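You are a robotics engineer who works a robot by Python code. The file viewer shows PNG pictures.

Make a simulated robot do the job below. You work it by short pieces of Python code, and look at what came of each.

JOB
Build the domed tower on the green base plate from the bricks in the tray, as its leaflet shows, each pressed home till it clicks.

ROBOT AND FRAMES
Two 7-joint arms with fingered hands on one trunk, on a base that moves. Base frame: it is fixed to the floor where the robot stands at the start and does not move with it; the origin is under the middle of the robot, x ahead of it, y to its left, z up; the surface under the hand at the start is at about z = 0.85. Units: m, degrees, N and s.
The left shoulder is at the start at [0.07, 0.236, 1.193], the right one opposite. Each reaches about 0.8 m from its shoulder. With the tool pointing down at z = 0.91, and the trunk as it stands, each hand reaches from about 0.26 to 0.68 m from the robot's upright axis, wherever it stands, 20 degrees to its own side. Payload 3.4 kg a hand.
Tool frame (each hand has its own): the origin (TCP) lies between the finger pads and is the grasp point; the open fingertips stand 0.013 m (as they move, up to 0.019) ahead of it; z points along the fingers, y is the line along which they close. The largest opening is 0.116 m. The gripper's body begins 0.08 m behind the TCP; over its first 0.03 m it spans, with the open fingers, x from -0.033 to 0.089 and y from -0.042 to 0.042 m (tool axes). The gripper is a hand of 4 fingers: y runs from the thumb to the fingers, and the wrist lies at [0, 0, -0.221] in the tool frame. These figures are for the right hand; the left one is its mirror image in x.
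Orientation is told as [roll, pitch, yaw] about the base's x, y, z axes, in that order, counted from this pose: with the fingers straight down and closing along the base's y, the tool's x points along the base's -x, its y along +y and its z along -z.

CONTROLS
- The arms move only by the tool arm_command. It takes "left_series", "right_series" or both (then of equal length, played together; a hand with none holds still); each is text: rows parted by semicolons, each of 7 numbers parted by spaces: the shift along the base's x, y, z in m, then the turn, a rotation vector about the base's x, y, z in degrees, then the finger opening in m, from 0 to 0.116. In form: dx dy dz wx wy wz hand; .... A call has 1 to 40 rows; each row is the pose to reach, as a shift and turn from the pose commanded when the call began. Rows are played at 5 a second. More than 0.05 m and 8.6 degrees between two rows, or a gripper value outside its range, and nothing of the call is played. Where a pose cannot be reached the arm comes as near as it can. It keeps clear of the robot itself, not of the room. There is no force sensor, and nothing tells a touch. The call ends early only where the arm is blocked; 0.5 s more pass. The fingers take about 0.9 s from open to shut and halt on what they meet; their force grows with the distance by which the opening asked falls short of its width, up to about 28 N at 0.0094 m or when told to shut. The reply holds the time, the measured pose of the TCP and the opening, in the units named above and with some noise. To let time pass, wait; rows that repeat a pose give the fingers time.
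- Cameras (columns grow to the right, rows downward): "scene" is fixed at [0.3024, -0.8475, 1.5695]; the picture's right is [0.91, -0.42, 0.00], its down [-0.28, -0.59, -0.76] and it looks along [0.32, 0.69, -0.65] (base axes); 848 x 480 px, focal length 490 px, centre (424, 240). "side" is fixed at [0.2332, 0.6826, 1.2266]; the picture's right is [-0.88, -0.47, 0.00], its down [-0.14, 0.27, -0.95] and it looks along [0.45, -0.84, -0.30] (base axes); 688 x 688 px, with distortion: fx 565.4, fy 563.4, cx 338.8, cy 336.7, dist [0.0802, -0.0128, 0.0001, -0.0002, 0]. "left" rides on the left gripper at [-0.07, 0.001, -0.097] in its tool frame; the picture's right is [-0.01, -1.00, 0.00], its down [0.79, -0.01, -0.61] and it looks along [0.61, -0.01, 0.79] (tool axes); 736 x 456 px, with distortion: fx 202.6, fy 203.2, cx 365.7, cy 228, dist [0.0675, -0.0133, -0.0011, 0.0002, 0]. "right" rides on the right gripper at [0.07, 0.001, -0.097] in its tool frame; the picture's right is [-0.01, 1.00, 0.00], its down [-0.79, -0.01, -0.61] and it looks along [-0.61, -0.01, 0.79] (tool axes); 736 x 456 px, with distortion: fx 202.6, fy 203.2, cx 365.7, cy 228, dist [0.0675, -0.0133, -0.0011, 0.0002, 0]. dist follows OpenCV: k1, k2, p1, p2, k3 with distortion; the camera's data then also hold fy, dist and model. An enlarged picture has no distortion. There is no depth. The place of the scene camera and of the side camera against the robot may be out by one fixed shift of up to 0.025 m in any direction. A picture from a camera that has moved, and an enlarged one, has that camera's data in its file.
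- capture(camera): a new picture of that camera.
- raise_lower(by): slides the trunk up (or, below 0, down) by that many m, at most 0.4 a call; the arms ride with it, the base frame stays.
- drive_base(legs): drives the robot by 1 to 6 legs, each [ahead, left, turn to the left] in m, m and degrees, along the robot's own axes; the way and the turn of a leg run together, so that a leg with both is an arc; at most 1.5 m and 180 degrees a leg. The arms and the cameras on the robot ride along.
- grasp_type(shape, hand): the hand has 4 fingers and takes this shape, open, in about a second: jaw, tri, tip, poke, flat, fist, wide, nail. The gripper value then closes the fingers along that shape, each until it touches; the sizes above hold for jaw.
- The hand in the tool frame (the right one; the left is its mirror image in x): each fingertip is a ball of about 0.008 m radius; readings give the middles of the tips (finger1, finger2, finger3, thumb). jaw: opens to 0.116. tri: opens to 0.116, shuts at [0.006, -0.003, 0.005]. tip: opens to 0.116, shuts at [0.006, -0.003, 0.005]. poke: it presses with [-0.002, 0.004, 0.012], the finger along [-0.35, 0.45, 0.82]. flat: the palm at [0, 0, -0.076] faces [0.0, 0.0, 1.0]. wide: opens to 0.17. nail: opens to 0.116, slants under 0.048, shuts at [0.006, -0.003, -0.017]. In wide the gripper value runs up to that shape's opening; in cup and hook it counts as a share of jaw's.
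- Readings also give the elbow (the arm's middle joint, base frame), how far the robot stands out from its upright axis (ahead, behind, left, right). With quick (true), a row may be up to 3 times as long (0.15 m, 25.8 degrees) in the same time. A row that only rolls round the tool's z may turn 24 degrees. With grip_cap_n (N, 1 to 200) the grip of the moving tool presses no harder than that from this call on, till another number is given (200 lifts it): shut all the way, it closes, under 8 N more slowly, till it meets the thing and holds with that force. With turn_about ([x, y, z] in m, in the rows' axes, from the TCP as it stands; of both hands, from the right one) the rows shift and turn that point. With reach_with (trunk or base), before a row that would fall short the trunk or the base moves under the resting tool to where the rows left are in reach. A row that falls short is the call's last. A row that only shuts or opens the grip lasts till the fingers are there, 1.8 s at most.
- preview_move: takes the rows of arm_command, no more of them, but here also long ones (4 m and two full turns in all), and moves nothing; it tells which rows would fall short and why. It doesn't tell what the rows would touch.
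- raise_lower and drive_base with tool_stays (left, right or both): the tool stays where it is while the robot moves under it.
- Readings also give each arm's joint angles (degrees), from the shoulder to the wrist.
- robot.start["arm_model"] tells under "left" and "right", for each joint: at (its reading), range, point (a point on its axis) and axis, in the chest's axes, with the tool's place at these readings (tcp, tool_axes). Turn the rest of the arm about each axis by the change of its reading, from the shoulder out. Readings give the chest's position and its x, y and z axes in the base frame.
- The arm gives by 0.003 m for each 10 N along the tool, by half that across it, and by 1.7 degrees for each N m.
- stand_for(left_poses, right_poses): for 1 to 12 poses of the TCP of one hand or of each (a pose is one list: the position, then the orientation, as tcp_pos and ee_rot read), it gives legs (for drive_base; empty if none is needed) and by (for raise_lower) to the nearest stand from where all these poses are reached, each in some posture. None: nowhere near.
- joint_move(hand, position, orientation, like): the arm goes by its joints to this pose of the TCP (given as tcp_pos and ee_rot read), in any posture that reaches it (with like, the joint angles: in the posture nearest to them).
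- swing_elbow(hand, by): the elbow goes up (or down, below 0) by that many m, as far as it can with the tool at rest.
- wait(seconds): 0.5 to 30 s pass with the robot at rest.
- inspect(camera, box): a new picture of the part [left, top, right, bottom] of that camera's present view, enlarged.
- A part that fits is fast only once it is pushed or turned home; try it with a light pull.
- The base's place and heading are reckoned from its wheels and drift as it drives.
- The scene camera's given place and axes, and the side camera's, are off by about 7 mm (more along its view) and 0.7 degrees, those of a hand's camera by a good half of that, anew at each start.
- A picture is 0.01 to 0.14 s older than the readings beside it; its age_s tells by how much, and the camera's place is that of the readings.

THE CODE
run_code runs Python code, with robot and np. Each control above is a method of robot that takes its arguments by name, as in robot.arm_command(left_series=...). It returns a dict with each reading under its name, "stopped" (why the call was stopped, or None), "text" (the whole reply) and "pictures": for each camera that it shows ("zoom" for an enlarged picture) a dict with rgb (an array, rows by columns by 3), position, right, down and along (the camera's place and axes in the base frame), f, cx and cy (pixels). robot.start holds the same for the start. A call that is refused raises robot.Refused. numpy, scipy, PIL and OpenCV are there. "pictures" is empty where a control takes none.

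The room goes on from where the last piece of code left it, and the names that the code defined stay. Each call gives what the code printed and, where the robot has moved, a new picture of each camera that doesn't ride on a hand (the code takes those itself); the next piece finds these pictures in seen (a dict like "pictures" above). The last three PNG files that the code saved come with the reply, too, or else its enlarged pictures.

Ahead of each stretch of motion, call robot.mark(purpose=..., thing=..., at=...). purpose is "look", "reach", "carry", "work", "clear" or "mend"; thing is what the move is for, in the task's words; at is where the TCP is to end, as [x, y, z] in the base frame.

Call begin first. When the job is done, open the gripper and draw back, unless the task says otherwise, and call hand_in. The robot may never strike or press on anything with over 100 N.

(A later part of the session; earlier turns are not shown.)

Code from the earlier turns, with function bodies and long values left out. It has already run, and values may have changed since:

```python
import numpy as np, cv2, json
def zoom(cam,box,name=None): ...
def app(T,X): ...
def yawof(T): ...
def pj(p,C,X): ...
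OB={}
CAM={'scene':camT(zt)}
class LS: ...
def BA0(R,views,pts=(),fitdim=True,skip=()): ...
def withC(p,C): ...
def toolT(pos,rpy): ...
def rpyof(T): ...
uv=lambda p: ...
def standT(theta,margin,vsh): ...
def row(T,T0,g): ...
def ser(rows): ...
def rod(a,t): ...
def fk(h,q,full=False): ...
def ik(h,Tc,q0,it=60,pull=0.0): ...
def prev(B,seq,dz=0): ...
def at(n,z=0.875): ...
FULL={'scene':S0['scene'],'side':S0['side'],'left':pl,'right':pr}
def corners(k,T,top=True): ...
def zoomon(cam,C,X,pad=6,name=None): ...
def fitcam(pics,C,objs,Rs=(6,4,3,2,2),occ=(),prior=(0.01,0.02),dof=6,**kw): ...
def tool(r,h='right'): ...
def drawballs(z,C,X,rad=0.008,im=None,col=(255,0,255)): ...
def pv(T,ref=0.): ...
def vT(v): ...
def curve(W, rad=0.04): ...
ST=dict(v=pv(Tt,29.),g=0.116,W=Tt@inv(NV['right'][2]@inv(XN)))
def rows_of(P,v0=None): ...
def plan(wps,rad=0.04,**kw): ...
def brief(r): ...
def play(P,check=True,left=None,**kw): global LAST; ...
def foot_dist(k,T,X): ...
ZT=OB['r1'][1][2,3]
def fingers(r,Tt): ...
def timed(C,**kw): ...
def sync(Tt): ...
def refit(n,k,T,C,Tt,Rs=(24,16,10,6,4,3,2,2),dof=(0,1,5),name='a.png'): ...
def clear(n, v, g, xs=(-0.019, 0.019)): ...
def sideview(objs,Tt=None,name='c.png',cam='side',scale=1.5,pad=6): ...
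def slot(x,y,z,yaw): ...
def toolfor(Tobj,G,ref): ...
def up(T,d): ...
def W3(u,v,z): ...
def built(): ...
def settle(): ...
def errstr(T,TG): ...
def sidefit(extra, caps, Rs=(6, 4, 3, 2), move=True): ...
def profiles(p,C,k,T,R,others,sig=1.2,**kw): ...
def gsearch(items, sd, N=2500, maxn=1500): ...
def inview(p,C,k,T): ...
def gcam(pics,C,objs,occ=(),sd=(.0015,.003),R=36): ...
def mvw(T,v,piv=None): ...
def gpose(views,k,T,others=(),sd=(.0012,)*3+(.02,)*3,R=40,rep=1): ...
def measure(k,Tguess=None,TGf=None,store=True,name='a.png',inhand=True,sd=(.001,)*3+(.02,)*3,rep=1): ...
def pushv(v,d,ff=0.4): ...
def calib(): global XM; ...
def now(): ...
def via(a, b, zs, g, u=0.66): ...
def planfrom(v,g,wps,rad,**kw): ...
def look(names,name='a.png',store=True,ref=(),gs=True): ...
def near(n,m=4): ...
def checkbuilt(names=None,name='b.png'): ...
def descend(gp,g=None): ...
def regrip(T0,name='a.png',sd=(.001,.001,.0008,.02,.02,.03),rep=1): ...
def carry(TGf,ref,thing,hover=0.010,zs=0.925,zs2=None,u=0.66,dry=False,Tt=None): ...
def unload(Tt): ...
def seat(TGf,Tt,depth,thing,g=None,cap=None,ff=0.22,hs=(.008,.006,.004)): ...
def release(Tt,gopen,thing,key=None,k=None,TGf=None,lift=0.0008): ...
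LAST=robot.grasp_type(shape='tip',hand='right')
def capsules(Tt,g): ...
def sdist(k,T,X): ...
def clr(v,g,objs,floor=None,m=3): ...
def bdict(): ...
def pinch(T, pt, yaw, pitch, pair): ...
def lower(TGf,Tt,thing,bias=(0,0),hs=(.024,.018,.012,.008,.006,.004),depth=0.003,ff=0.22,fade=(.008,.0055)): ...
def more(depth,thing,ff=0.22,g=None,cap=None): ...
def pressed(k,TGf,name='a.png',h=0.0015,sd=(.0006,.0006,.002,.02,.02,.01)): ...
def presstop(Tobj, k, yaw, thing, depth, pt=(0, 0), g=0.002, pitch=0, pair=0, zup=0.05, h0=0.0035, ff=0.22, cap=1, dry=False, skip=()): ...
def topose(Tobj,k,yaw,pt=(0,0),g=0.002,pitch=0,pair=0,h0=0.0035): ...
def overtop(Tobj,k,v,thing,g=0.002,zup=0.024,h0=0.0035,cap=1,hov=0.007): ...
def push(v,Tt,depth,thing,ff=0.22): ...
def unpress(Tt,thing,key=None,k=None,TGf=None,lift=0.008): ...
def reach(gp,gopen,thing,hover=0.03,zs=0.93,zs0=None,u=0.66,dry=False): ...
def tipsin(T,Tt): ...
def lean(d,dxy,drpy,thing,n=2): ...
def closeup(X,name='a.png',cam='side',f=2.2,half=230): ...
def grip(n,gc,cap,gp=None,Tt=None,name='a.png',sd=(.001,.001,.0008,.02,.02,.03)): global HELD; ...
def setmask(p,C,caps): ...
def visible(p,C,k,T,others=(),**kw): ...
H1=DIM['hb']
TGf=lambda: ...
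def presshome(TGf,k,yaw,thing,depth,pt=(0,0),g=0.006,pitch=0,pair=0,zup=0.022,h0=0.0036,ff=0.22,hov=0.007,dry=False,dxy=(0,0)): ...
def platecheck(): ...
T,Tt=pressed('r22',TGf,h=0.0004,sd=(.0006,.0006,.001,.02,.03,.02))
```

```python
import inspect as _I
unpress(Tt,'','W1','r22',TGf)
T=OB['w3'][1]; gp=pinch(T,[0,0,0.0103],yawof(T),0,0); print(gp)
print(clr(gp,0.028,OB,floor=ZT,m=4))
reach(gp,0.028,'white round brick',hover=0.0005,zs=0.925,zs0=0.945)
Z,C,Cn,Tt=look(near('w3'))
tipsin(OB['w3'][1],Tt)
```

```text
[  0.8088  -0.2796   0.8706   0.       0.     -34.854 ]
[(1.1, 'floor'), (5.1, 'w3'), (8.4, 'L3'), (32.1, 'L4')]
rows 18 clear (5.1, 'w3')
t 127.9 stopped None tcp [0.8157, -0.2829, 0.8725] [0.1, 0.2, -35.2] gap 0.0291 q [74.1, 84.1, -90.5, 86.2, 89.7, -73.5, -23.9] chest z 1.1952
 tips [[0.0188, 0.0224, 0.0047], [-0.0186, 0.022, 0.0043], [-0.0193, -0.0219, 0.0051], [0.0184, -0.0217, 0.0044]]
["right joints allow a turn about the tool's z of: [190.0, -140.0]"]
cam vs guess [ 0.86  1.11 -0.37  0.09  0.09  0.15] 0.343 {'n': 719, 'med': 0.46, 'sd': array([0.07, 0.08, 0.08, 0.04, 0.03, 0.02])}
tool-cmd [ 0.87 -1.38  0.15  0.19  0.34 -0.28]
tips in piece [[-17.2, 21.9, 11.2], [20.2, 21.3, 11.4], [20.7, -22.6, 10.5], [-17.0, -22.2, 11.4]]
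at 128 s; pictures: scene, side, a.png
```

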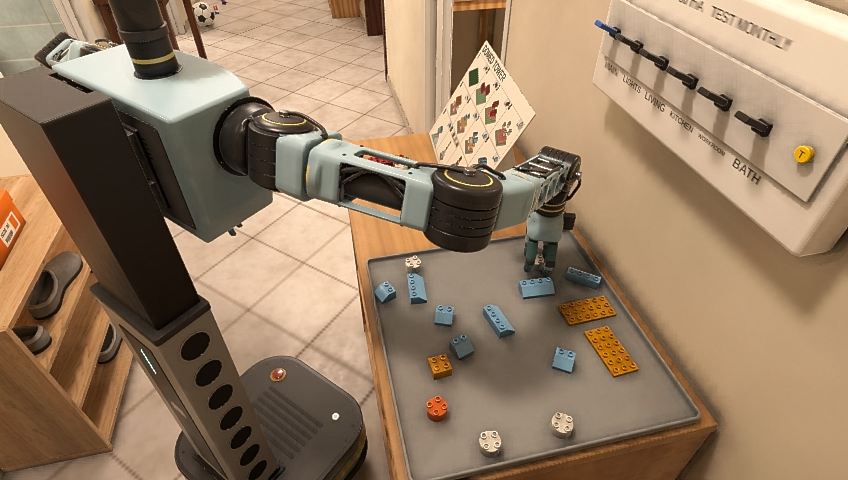

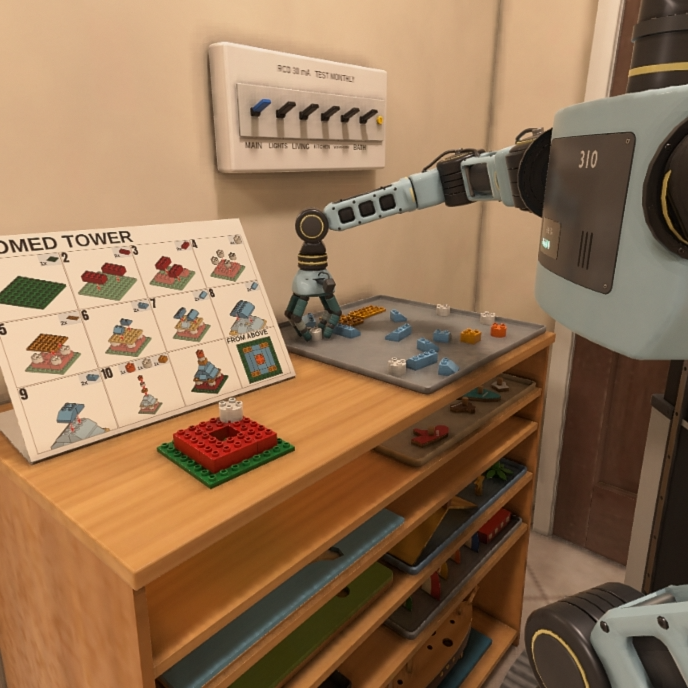

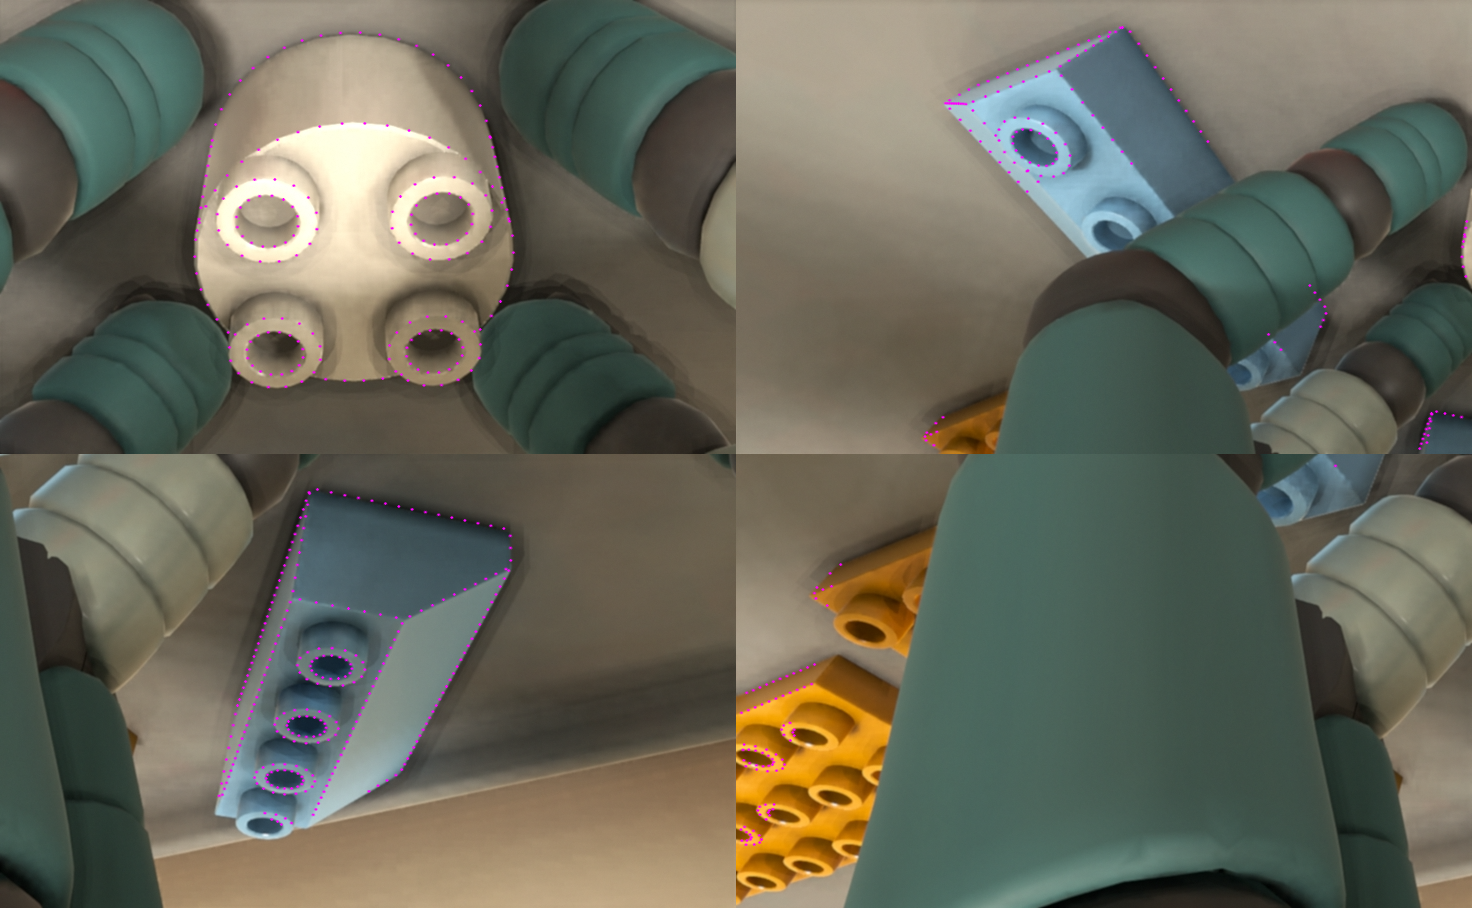

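```python
checkbuilt(name=None)
T,Tt=grip('w3',0.004,4,gp,Tt)
```

```text
plate d(mm) 1.56 0.26 -0.13  rot 0.00 0.00 0.27 [(784, 791, 0.12)]
A height error mm -0.11 0.36 [(455, 455, 0.16)]
B height error mm -0.07 0.4 [(198, 201, 0.14)]
C height error mm -0.12 0.39 [(417, 418, 0.16)]
D height error mm -0.11 0.36 [(390, 392, 0.2)]
W1 height error mm -0.16 0.39 [(192, 192, 0.21)]
t 130.0 stopped None tcp [0.8143, -0.2814, 0.8712] [-0.3, -0.3, -34.6] gap 0.0069 q [74.1, 83.9, -90.5, 86.8, 88.7, -73.7, -23.4] chest z 1.1952
 tips [[0.0189, 0.0079, 0.003], [-0.0191, 0.0083, 0.0032], [-0.0191, -0.0073, 0.0031], [0.0187, -0.01, 0.0037]]
["right joints allow a turn about the tool's z of: [190.0, -140.0]"]
moved d(mm) -0.56 0.96 -0.05  rot 0.01 0.12 -0.14 0.358 [(155, 161, 0.42)]
in hand [0.0004 0.0003 0.0158 | -179.79 -0.41 -179.54] tool-cmd [-0.09  0.7   0.64 -0.24 -0.29  0.33]
[[-18.6, 7.5, 12.6], [19.4, 8.2, 12.7], [19.5, -7.4, 12.9], [-18.3, -10.4, 12.0]]
at 130 s; pictures: scene, side, a.png
```

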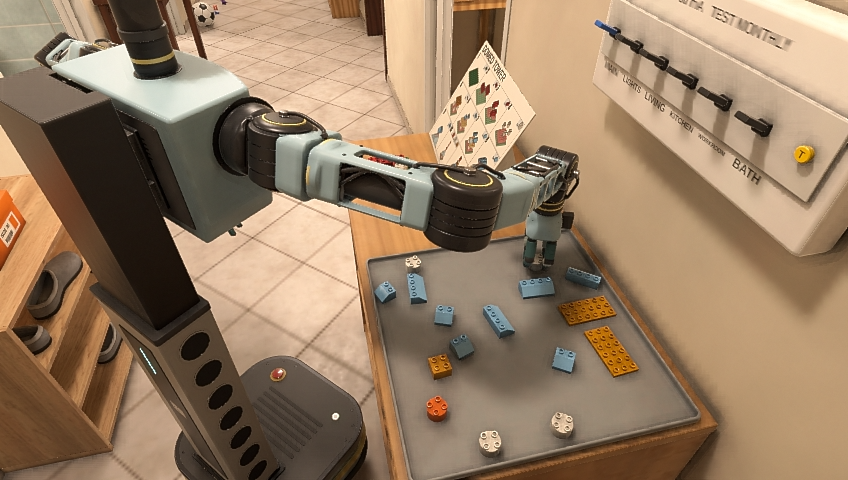

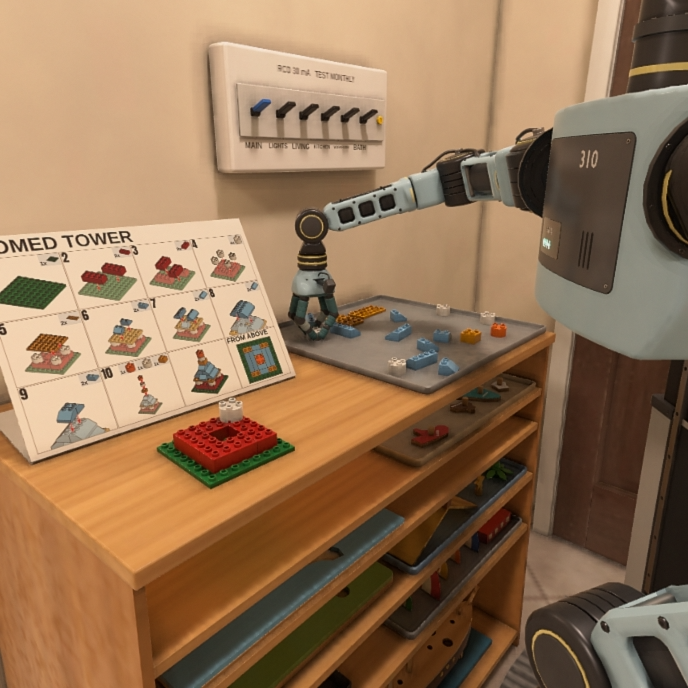

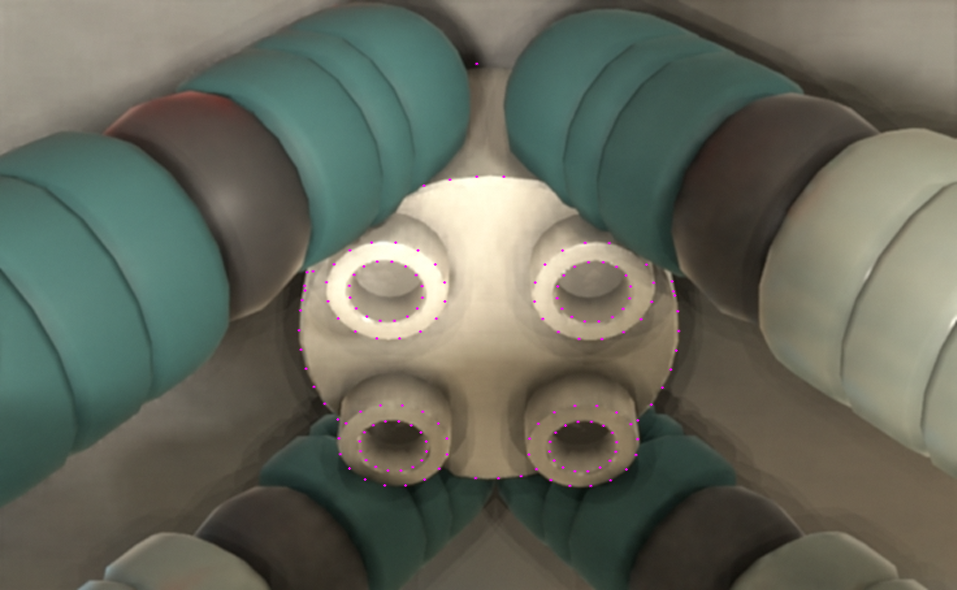

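```python
TGf=lambda:slot(32,32,H1,0)
carry(TGf,-17,'white round brick',hover=0.010,zs=0.92,zs2=0.932)
T,Tt=measure('r22',TGf=TGf,sd=(.001,.001,.001,.03,.03,.08),rep=2)
```

```text
rows 17 to [  0.7089   0.1985   0.9016  -0.2109  -0.4093 -16.261 ]
t 135.0 stopped None tcp [0.7151, 0.1963, 0.9012] [-0.5, -0.7, -16.0] gap 0.0041 q [79.8, 11.6, -86.9, 60.7, 80.2, -86.4, 4.0] chest z 1.1974
 tips [[0.019, 0.0081, 0.0037], [-0.0205, 0.0089, 0.0042], [-0.0191, -0.0084, 0.0041], [0.018, -0.008, 0.0044]]
["right joints allow a turn about the tool's z of: [170.0, -170.0]"]
plate d(mm) -0.16 0.09 0.00  rot 0.00 0.00 -0.01 [(501, 506, 0.15)]
  plate pose updated
cam vs guess [0.76 0.64 0.68 0.1  0.06 0.03] 0.349 {'n': 2429, 'med': 0.48, 'sd': array([0.11, 0.14, 0.08, 0.06, 0.04, 0.03])}
OFFSET  : d(mm) 1.70 -2.06 8.84  rot -3.40 -0.14 -1.46 0.378 [(151, 159, 0.29), (93, 96, 0.36)]
tool-cmd [ 0.55 -0.15 -0.08 -0.22 -0.04  0.4 ]
in hand [-0.0005 -0.0016 0.0169 | 177.01 -0.28 -177.67]
at 135 s; pictures: scene, side, a.png
```

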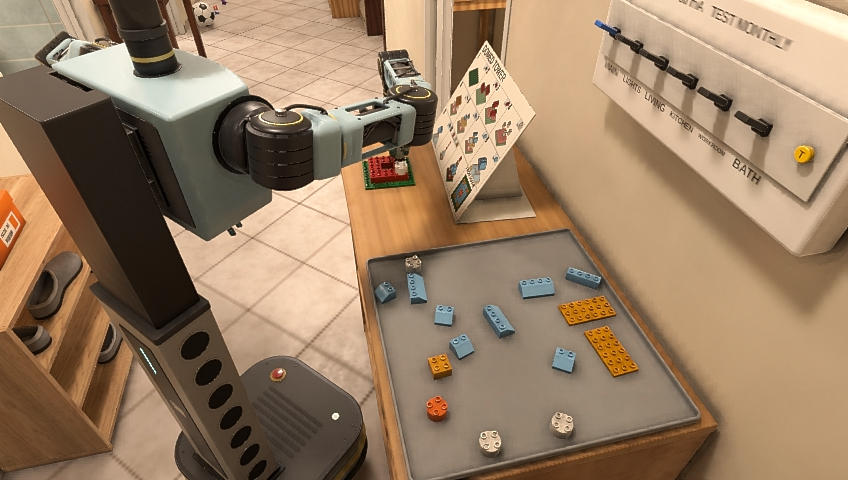

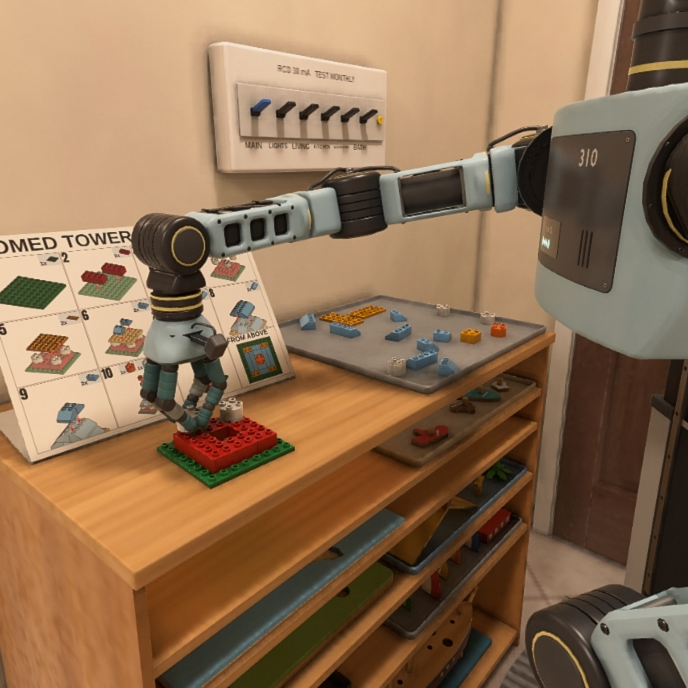

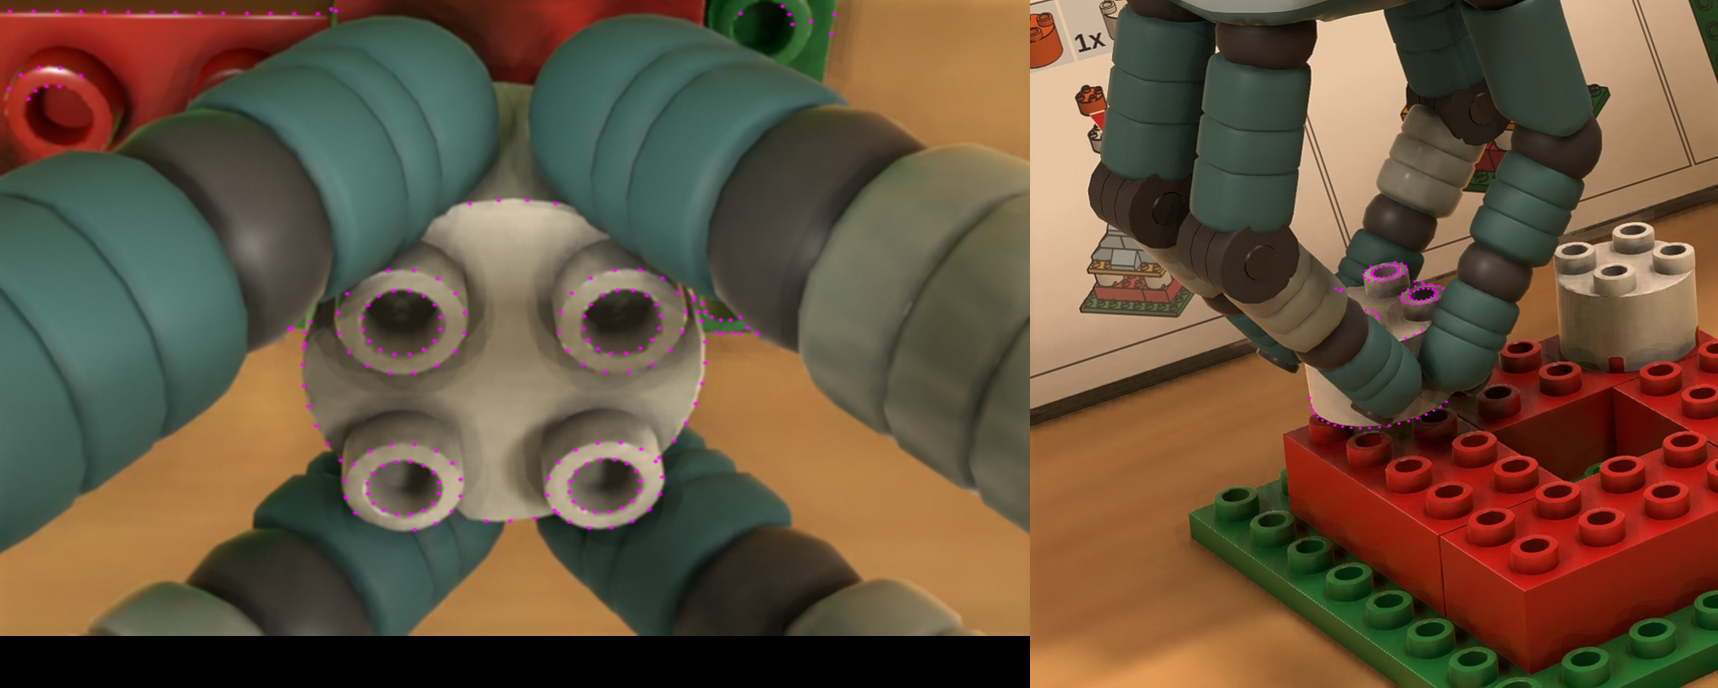

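```python
lower(TGf,Tt,'white round brick',hs=(.008,.0065,.005,.004),depth=0.003)
T,Tt=pressed('r22',TGf,h=0.0036,sd=(.0006,.0006,.001,.02,.02,.02))
```

```text
t 136.8 stopped None tcp [0.715, 0.199, 0.8947] [2.8, -0.5, -14.8] gap 0.0046 q [78.4, 14.1, -86.6, 64.7, 78.8, -82.9, 4.5] chest z 1.1975
 tips [[0.0191, 0.0089, 0.0039], [-0.0205, 0.0089, 0.0042], [-0.0191, -0.0084, 0.0041], [0.0179, -0.0099, 0.004]]
["right joints allow a turn about the tool's z of: [170.0, -170.0]"]
plate d(mm) -0.09 0.11 0.00  rot 0.00 0.00 0.04 [(501, 505, 0.15)]
cam vs guess [ 1.19 -0.48 -0.55  0.01  0.03  0.11] 0.337 {'n': 2334, 'med': 0.49, 'sd': array([0.1 , 0.12, 0.06, 0.06, 0.04, 0.03])}
OFFSET  : d(mm) 0.16 0.15 3.52  rot -0.44 -0.46 0.07 0.357 [(171, 181, 0.35), (105, 108, 0.38)]
tool-cmd [-0.48  0.48  0.19 -0.17 -0.1  -0.39]
in hand [-0.0007 -0.0021 0.0145 | 176.74 0.04 -178.15]
[[-20.2, 9.7, 11.2], [19.4, 11.0, 11.0], [18.6, -6.3, 10.1], [-18.3, -9.0, 10.1]]
at 137 s; pictures: scene, side, a.png
```

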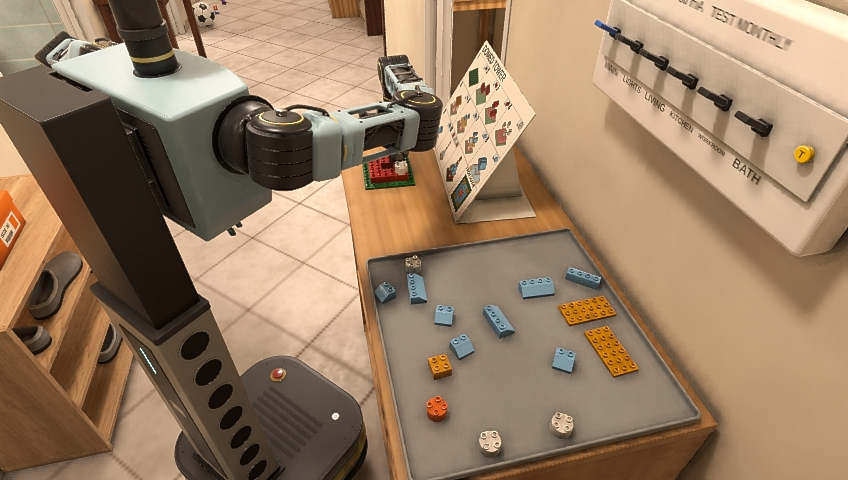

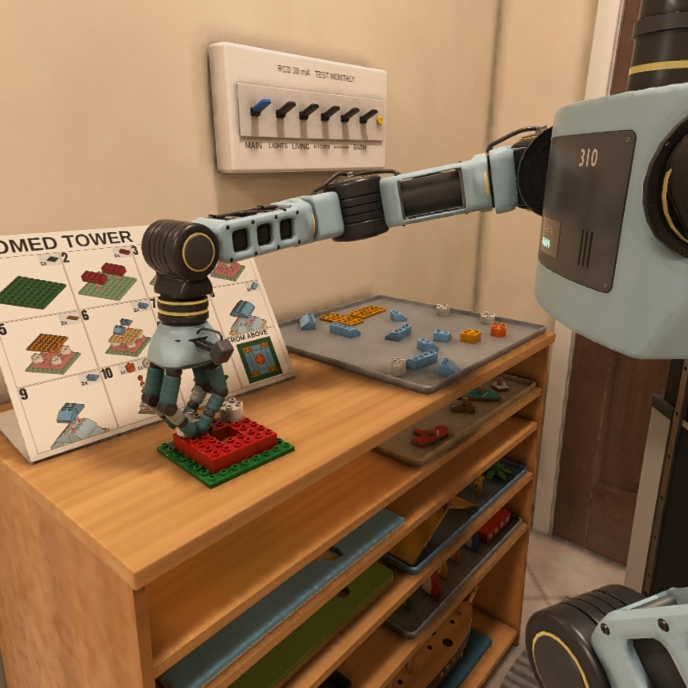

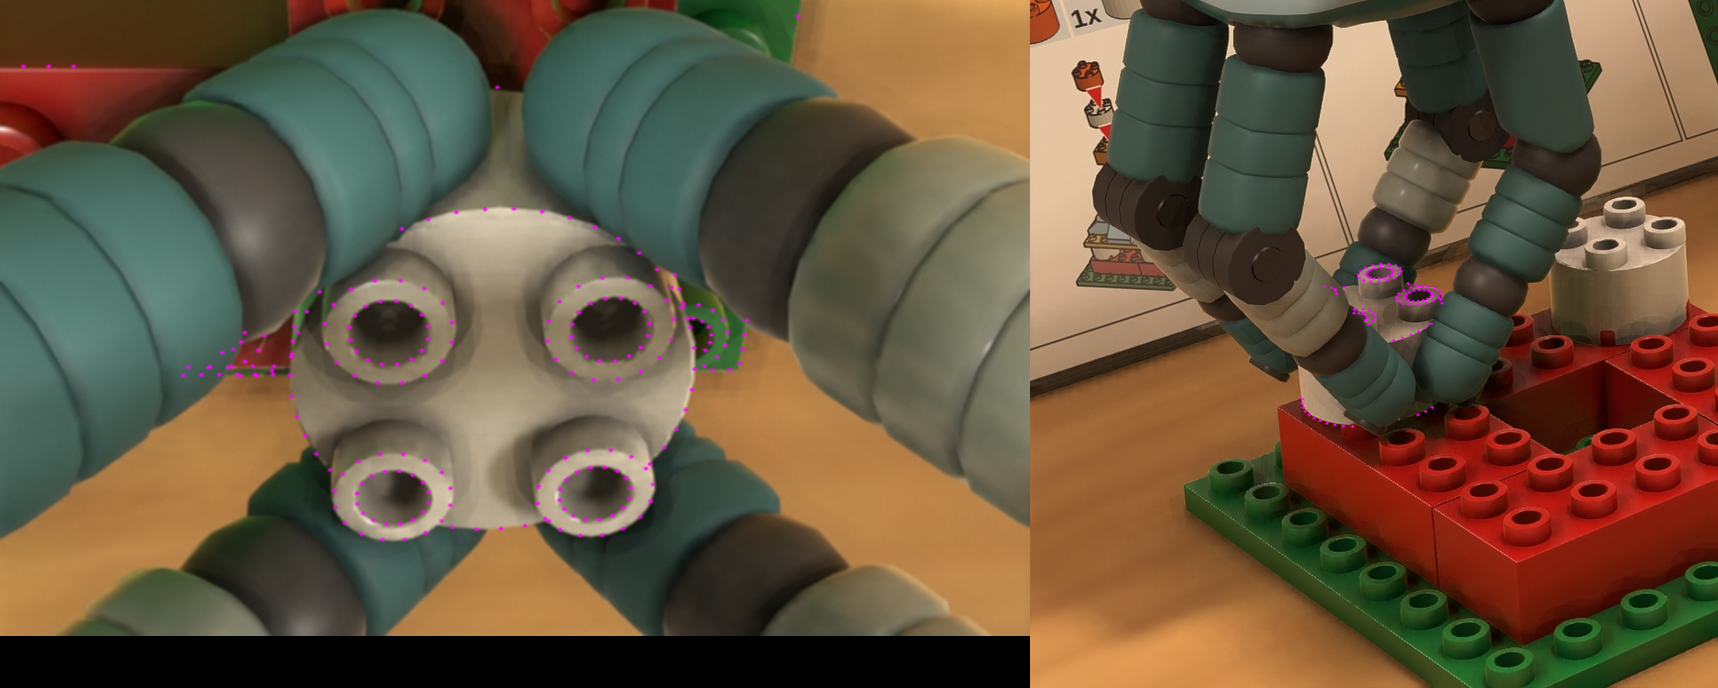

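```python
print(clr(ST['v'],0.024,bdict()))
release(Tt,0.024,'white round brick',lift=0.0015)
platecheck()
presshome(TGf,'r22',yawof(TGf()),'white round brick',0.0185,pair=1,dxy=(-1.5,0))
T,Tt=pressed('r22',TGf,h=0.0005,sd=(.0006,.0006,.002,.04,.04,.01))
```

```text
[(1.3, 'B'), (3.1, 'D'), (9.0, 'W1')]
t 138.2 stopped None tcp [0.7137, 0.1995, 0.8968] [2.8, -0.5, -14.8] gap 0.0248 q [78.6, 14.1, -86.5, 64.8, 78.8, -83.1, 4.5] chest z 1.1974
 tips [[0.0192, 0.02, 0.0048], [-0.0188, 0.0197, 0.0055], [-0.0194, -0.02, 0.0039], [0.0181, -0.0195, 0.0043]]
["right joints allow a turn about the tool's z of: [170.0, -170.0]"]
plate d(mm) -0.06 0.68 -0.09  rot 0.00 0.00 0.20 [(782, 786, 0.15)]
way (3.5, 'it') others when home [(15.8, 'D'), (17.5, 'B')]
t 141.9 stopped None tcp [0.7325, 0.1932, 0.9077] [-0.1, 0.4, -16.7] gap 0.0094 q [81.1, 10.3, -86.9, 54.2, 82.6, -86.2, -0.6] chest z 1.1935
 tips [[0.0193, 0.0103, 0.0037], [-0.0189, 0.0094, 0.0034], [-0.0201, -0.0105, 0.0041], [0.019, -0.012, 0.0042]]
["right joints allow a turn about the tool's z of: [170.0, -170.0]"]
plate d(mm) 0.11 0.64 0.00  rot 0.00 0.00 0.09 [(500, 506, 0.14)]
  plate pose updated
cam vs guess [-0.59  0.72  0.18 -0.01 -0.07 -0.  ] 0.399 {'n': 822, 'med': 0.5, 'sd': array([0.17, 0.25, 0.11, 0.11, 0.07, 0.04])}
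OFFSET  : d(mm) 0.03 0.08 -0.08  rot 0.17 0.00 -0.10 0.436 [(106, 111, 0.63), (104, 105, 0.4)]
tool-cmd [-2.38 -0.32 10.37 -0.09  0.57 -0.03]
in hand [0.0181 -0.0008 0.0319 | -179.73 0.57 179.98]
[[-0.9, 11.2, 28.2], [37.3, 10.3, 28.1], [38.4, -9.6, 27.5], [-0.7, -11.1, 27.8]]
at 142 s; pictures: scene, side, a.png
```

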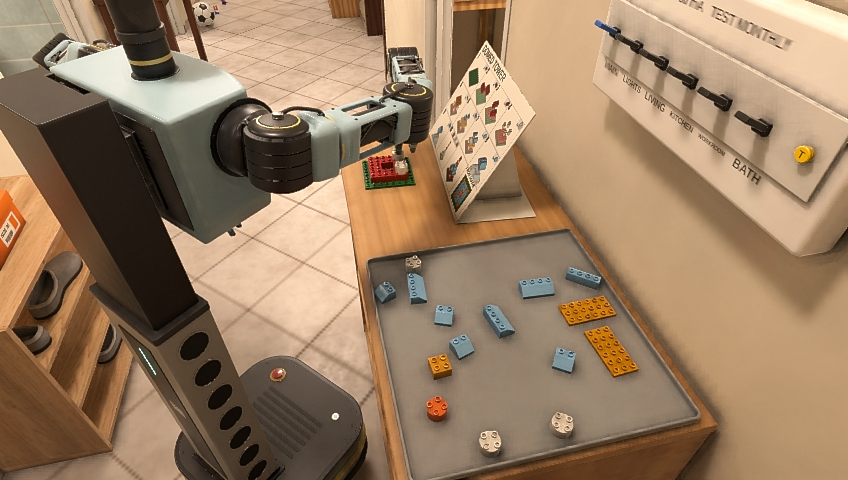

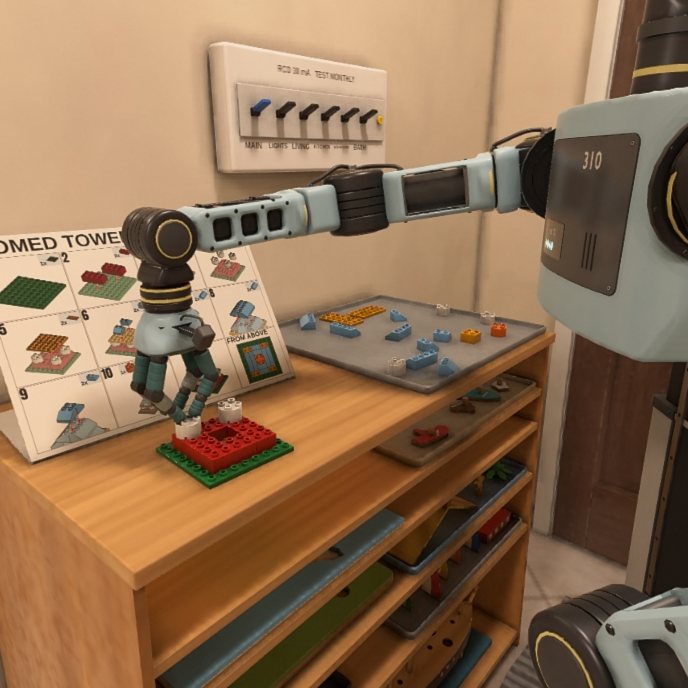

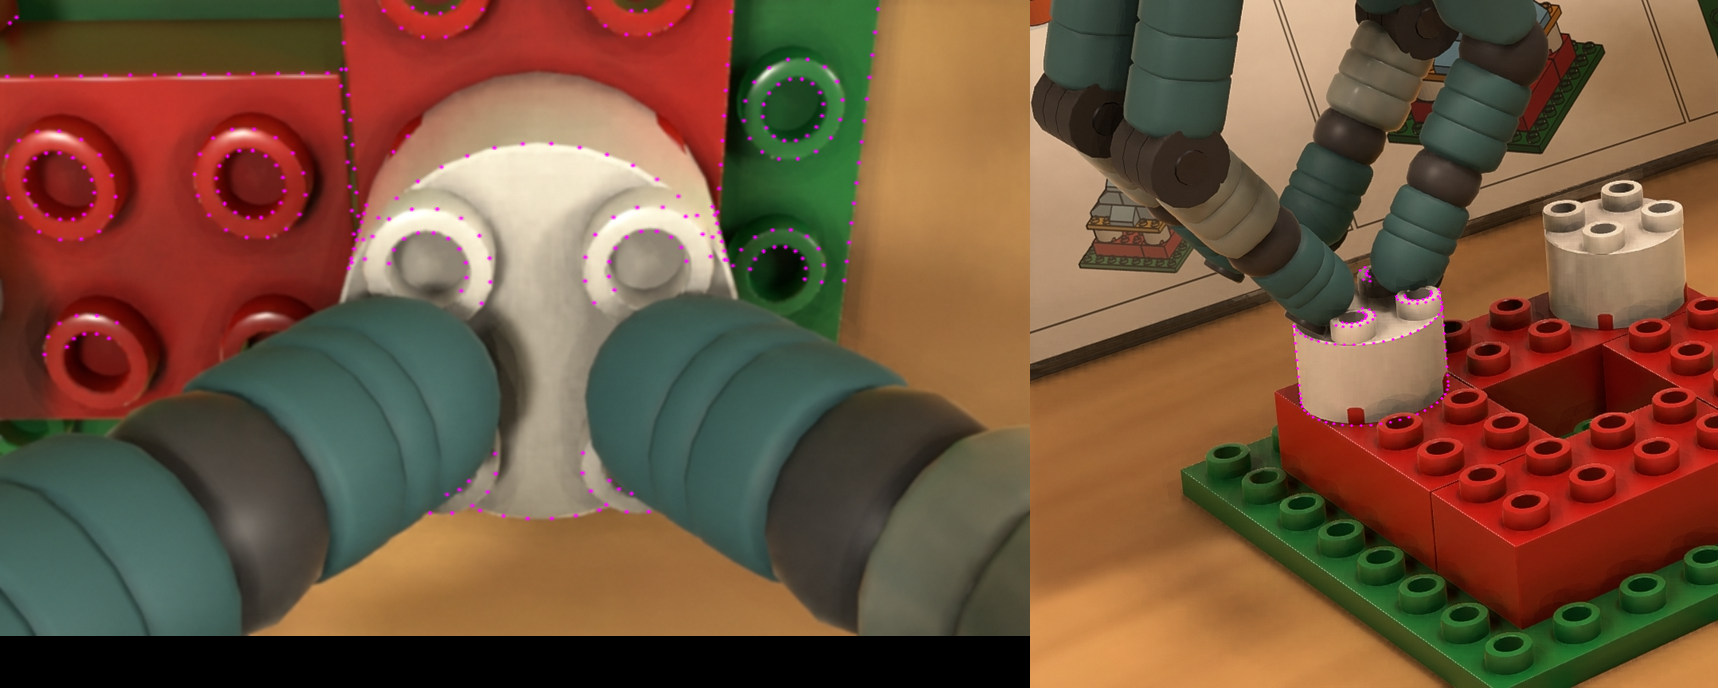

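```python
unpress(Tt,'','W2','r22',TGf)
T=OB['w5'][1]; gp=pinch(T,[0,0,0.0103],yawof(T),0,0); print(gp)
print(clr(gp,0.028,OB,floor=ZT,m=4))
reach(gp,0.028,'white round brick',hover=0.0005,zs=0.925,zs0=0.945)
Z,C,Cn,Tt=look(near('w5'))
tipsin(OB['w5'][1],Tt)
```

```text
[  0.633   -0.5922   0.8706   0.       0.     -48.0629]
[(1.1, 'floor'), (5.1, 'w5'), (52.3, 'w4'), (54.2, 's4')]
rows 26 clear (5.1, 'w5')
t 148.4 stopped None tcp [0.6369, -0.5952, 0.8783] [-0.8, -1.0, -48.2] gap 0.0292 q [83.3, 123.5, -106.6, 78.4, 97.4, -68.9, -59.8] chest z 1.1951
 tips [[0.0193, 0.0221, 0.0051], [-0.0191, 0.0217, 0.0044], [-0.0187, -0.0205, 0.0027], [0.0193, -0.0218, 0.0054]]
["right joints allow a turn about the tool's z of: [240.0, -110.0]"]
cam vs guess [ 0.46  0.35 -0.12  0.09 -0.06 -0.02] 0.397 {'n': 1100, 'med': 0.38, 'sd': array([0.06, 0.08, 0.09, 0.04, 0.03, 0.01])}
tool-cmd [-1.36 -1.6   6.62 -0.88 -0.7  -0.07]
tips in piece [[-18.9, 20.0, 16.5], [19.5, 19.5, 17.7], [19.0, -22.6, 20.1], [-19.0, -23.9, 16.9]]
at 148 s; pictures: scene, side, a.png
```

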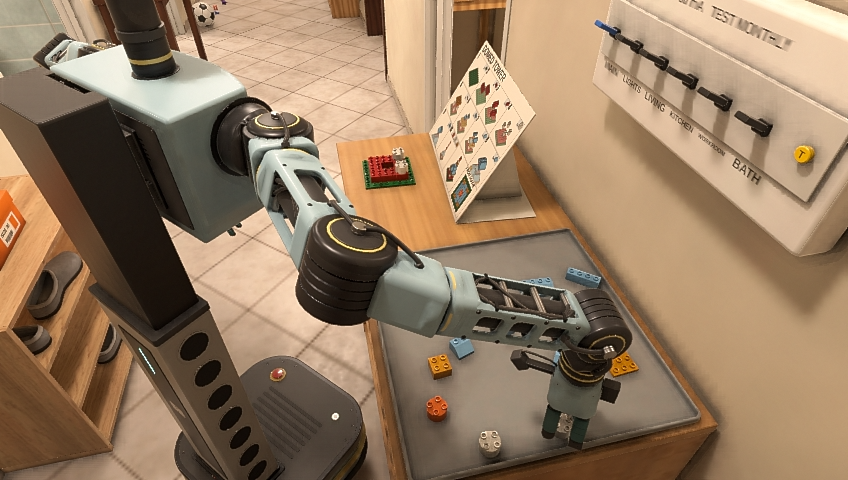

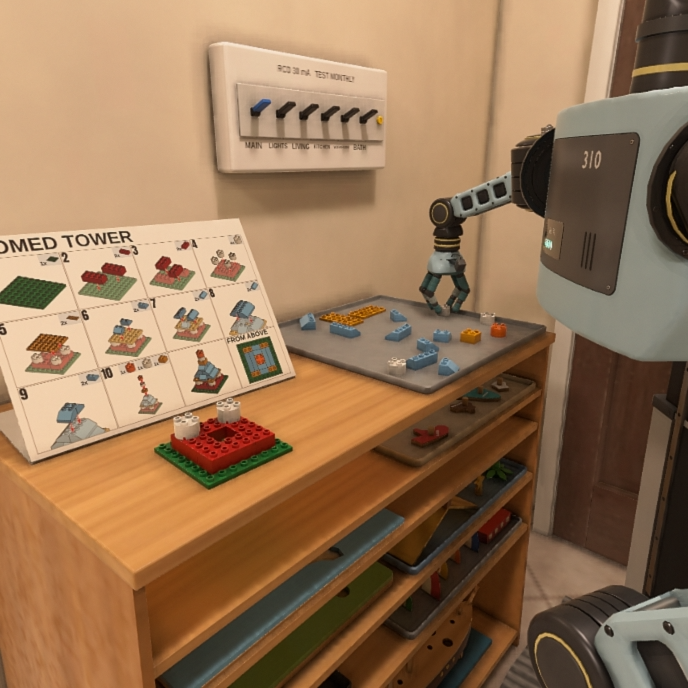

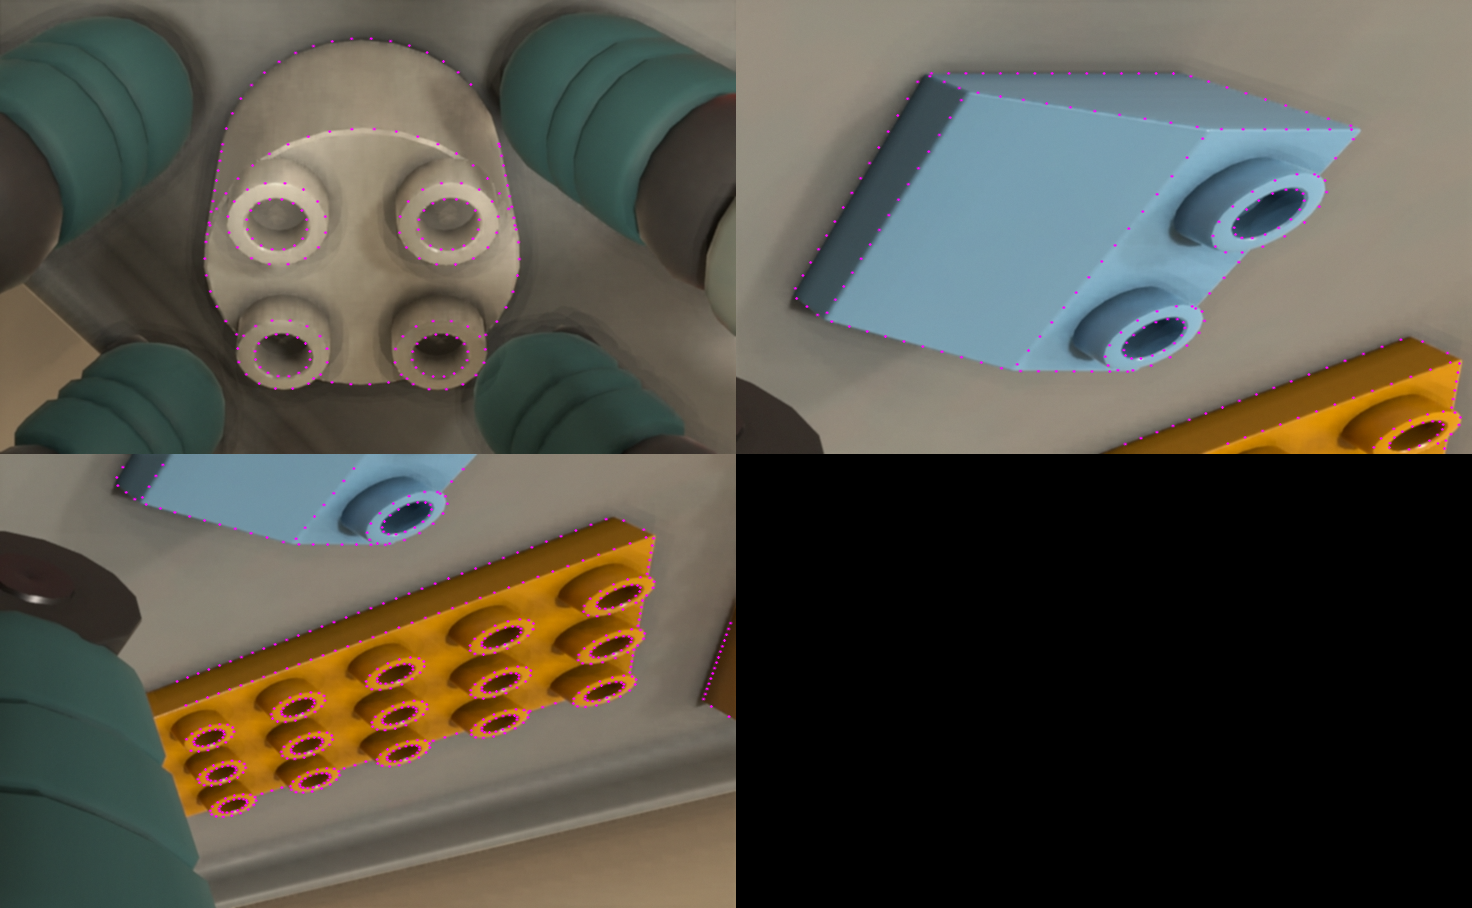

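```python
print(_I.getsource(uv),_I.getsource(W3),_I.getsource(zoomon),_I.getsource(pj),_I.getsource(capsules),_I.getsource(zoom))
print(uv(OB['w5'][1][:3,3]),uv(OB['w4'][1][:3,3]),uv(OB['s1'][1][:3,3]),uv(OB['w1'][1][:3,3]), np.degrees(np.arctan2(*(W3(1,0,0)-W3(0,0,0))[1::-1])))
z=zoom('scene',[440,380,640,480]); 
```

```text
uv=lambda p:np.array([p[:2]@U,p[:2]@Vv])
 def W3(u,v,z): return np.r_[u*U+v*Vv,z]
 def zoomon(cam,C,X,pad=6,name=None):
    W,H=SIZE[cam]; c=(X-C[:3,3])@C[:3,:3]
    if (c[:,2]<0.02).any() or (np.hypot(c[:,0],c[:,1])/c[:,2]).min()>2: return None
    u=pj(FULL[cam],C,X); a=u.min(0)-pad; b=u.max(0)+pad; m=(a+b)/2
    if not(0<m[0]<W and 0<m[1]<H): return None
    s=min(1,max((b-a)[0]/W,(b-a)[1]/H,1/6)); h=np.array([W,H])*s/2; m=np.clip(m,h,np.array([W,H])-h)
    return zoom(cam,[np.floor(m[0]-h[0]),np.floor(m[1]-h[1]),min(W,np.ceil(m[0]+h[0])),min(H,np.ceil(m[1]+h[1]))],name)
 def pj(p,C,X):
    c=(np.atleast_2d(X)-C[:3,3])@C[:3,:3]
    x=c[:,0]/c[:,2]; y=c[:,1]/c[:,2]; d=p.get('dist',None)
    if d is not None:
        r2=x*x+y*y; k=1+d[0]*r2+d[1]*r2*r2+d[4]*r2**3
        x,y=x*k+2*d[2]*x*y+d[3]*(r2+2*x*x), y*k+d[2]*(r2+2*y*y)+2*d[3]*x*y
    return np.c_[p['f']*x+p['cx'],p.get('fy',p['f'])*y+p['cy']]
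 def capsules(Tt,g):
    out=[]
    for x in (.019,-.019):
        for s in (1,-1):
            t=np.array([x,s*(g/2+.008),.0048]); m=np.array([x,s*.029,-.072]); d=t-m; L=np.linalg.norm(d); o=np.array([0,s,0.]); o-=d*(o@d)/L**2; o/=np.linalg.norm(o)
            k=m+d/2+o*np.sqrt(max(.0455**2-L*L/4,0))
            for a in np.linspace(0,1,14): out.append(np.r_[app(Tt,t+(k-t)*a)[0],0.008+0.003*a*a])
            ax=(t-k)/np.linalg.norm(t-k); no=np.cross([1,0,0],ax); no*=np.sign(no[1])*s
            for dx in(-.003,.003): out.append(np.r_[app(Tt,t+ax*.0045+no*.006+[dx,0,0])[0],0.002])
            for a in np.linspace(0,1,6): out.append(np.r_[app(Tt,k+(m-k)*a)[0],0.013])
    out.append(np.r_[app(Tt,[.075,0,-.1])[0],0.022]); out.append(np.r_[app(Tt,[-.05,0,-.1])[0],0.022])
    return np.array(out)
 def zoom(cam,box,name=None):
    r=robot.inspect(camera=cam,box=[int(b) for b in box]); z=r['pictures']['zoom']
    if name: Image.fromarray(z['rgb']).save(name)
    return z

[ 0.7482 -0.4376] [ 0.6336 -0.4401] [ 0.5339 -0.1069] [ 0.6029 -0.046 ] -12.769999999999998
at 148 s; pictures: 684_zoom.png
```

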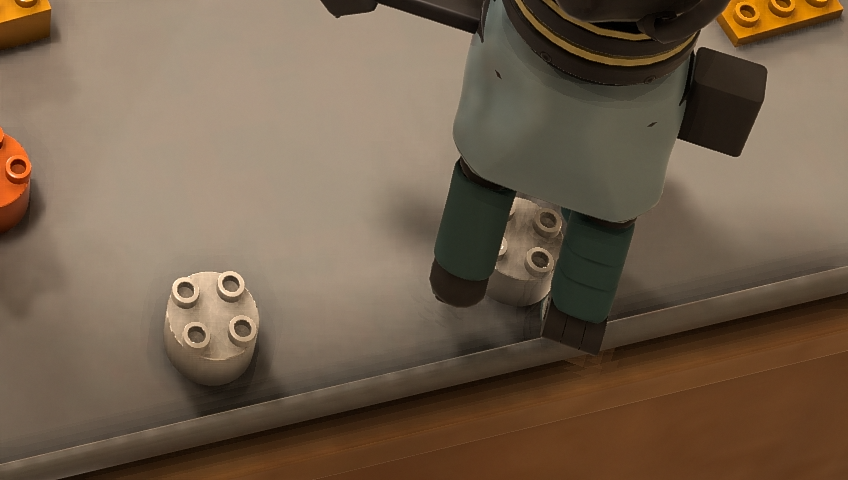

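```python
def onzC(p,C,uvp,z):
    d=C[:3,:3]@np.array([(uvp[0]-p['cx'])/p['f'],(uvp[1]-p['cy'])/p.get('fy',p['f']),1]); t=(z-C[2,3])/d[2]; return C[:3,3]+t*d
for h in (0.008,0.012,0.016):
    print(h,[uv(onzC(z,CAM['scene'],q,ZT+h)).round(4) for q in [(0,465),(500,346),(848,265),(500,362)]])
tips=app(Tt,LAST['right_fingertips']); print([ (uv(t).round(4),round(t[2]-ZT,4)) for t in tips])
z1=zoom('scene',[350,230,470,330],'a.png'); z2=zoom('side',[380,335,500,410],'b.png'); z3=zoom('right',[200,250,440,456],'c.png')
```

```text
0.008 [array([ 0.5513, -0.4682]), array([ 0.7292, -0.4681]), array([ 0.862 , -0.4686]), array([ 0.7268, -0.4733])]
0.012 [array([ 0.5508, -0.4698]), array([ 0.7277, -0.4697]), array([ 0.8598, -0.4703]), array([ 0.7253, -0.4749])]
0.016 [array([ 0.5503, -0.4714]), array([ 0.7262, -0.4714]), array([ 0.8575, -0.4719]), array([ 0.7238, -0.4765])]
[(array([ 0.7443, -0.4104]), np.float64(0.0165)), (array([ 0.7754, -0.433 ]), np.float64(0.0177)), (array([ 0.7506, -0.4671]), np.float64(0.0201)), (array([ 0.7189, -0.4462]), np.float64(0.0169))]
at 148 s; pictures: a.png, b.png, c.png
```

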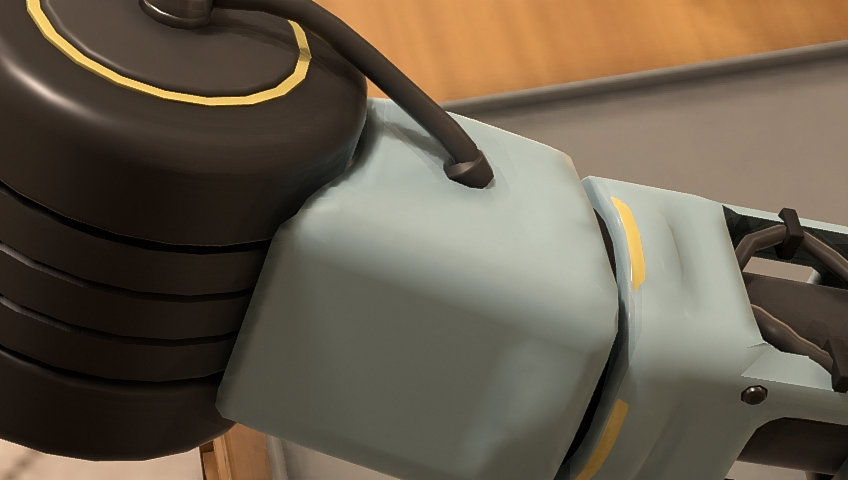

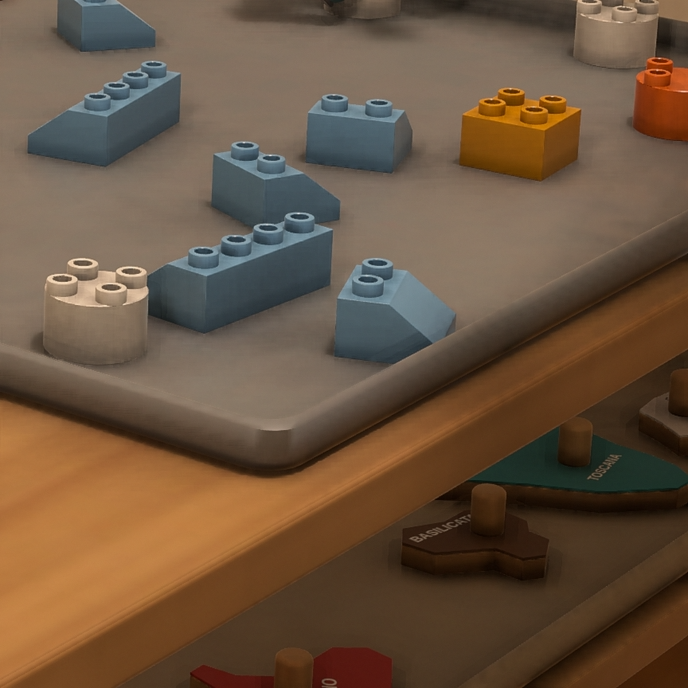

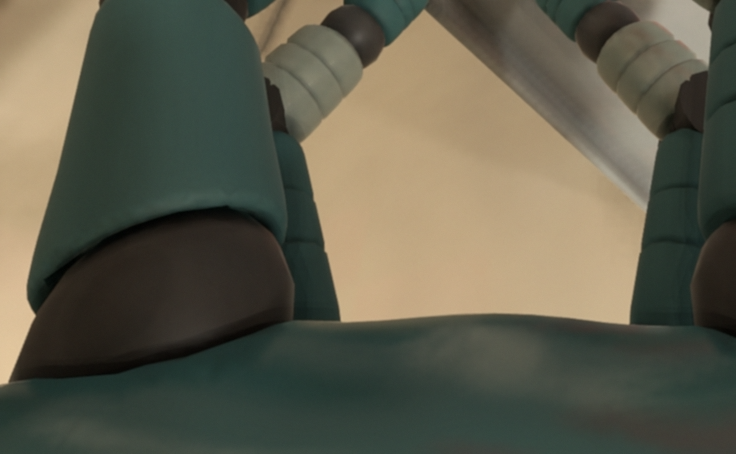

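```python
for h in (0.010,0.012):
    print(h,[uv(onzC(z2,CAM['side'],q,ZT+h)).round(4) for q in [(0,345),(200,412),(273,430),(350,398),(688,214)]], [uv(onzC(z1,CAM['scene'],q,ZT+h)).round(4) for q in [(450,103),(848,45)]],
          uv(onzC(FULL['scene'],CAM['scene'],(569,231),ZT+h)).round(4),uv(onzC(FULL['scene'],CAM['scene'],(698,420),ZT+h)).round(4))
```

```text
0.01 [array([ 0.6094, -0.0066]), array([ 0.5349, -0.0021]), array([ 0.5121, -0.0045]), array([ 0.5085, -0.0389]), array([ 0.51  , -0.2527])] [array([ 0.6162, -0.0055]), array([ 0.8   , -0.0083])] [ 0.9618 -0.0171] [ 0.9551 -0.4759]
0.012 [array([ 0.6063, -0.0024]), array([0.5322, 0.002 ]), array([ 0.5095, -0.0003]), array([ 0.5059, -0.0346]), array([ 0.5074, -0.2471])] [array([ 0.6158, -0.0076]), array([ 0.799 , -0.0105])] [ 0.9604 -0.0192] [ 0.9537 -0.4767]
at 148 s; pictures: none, as the robot has not moved
```

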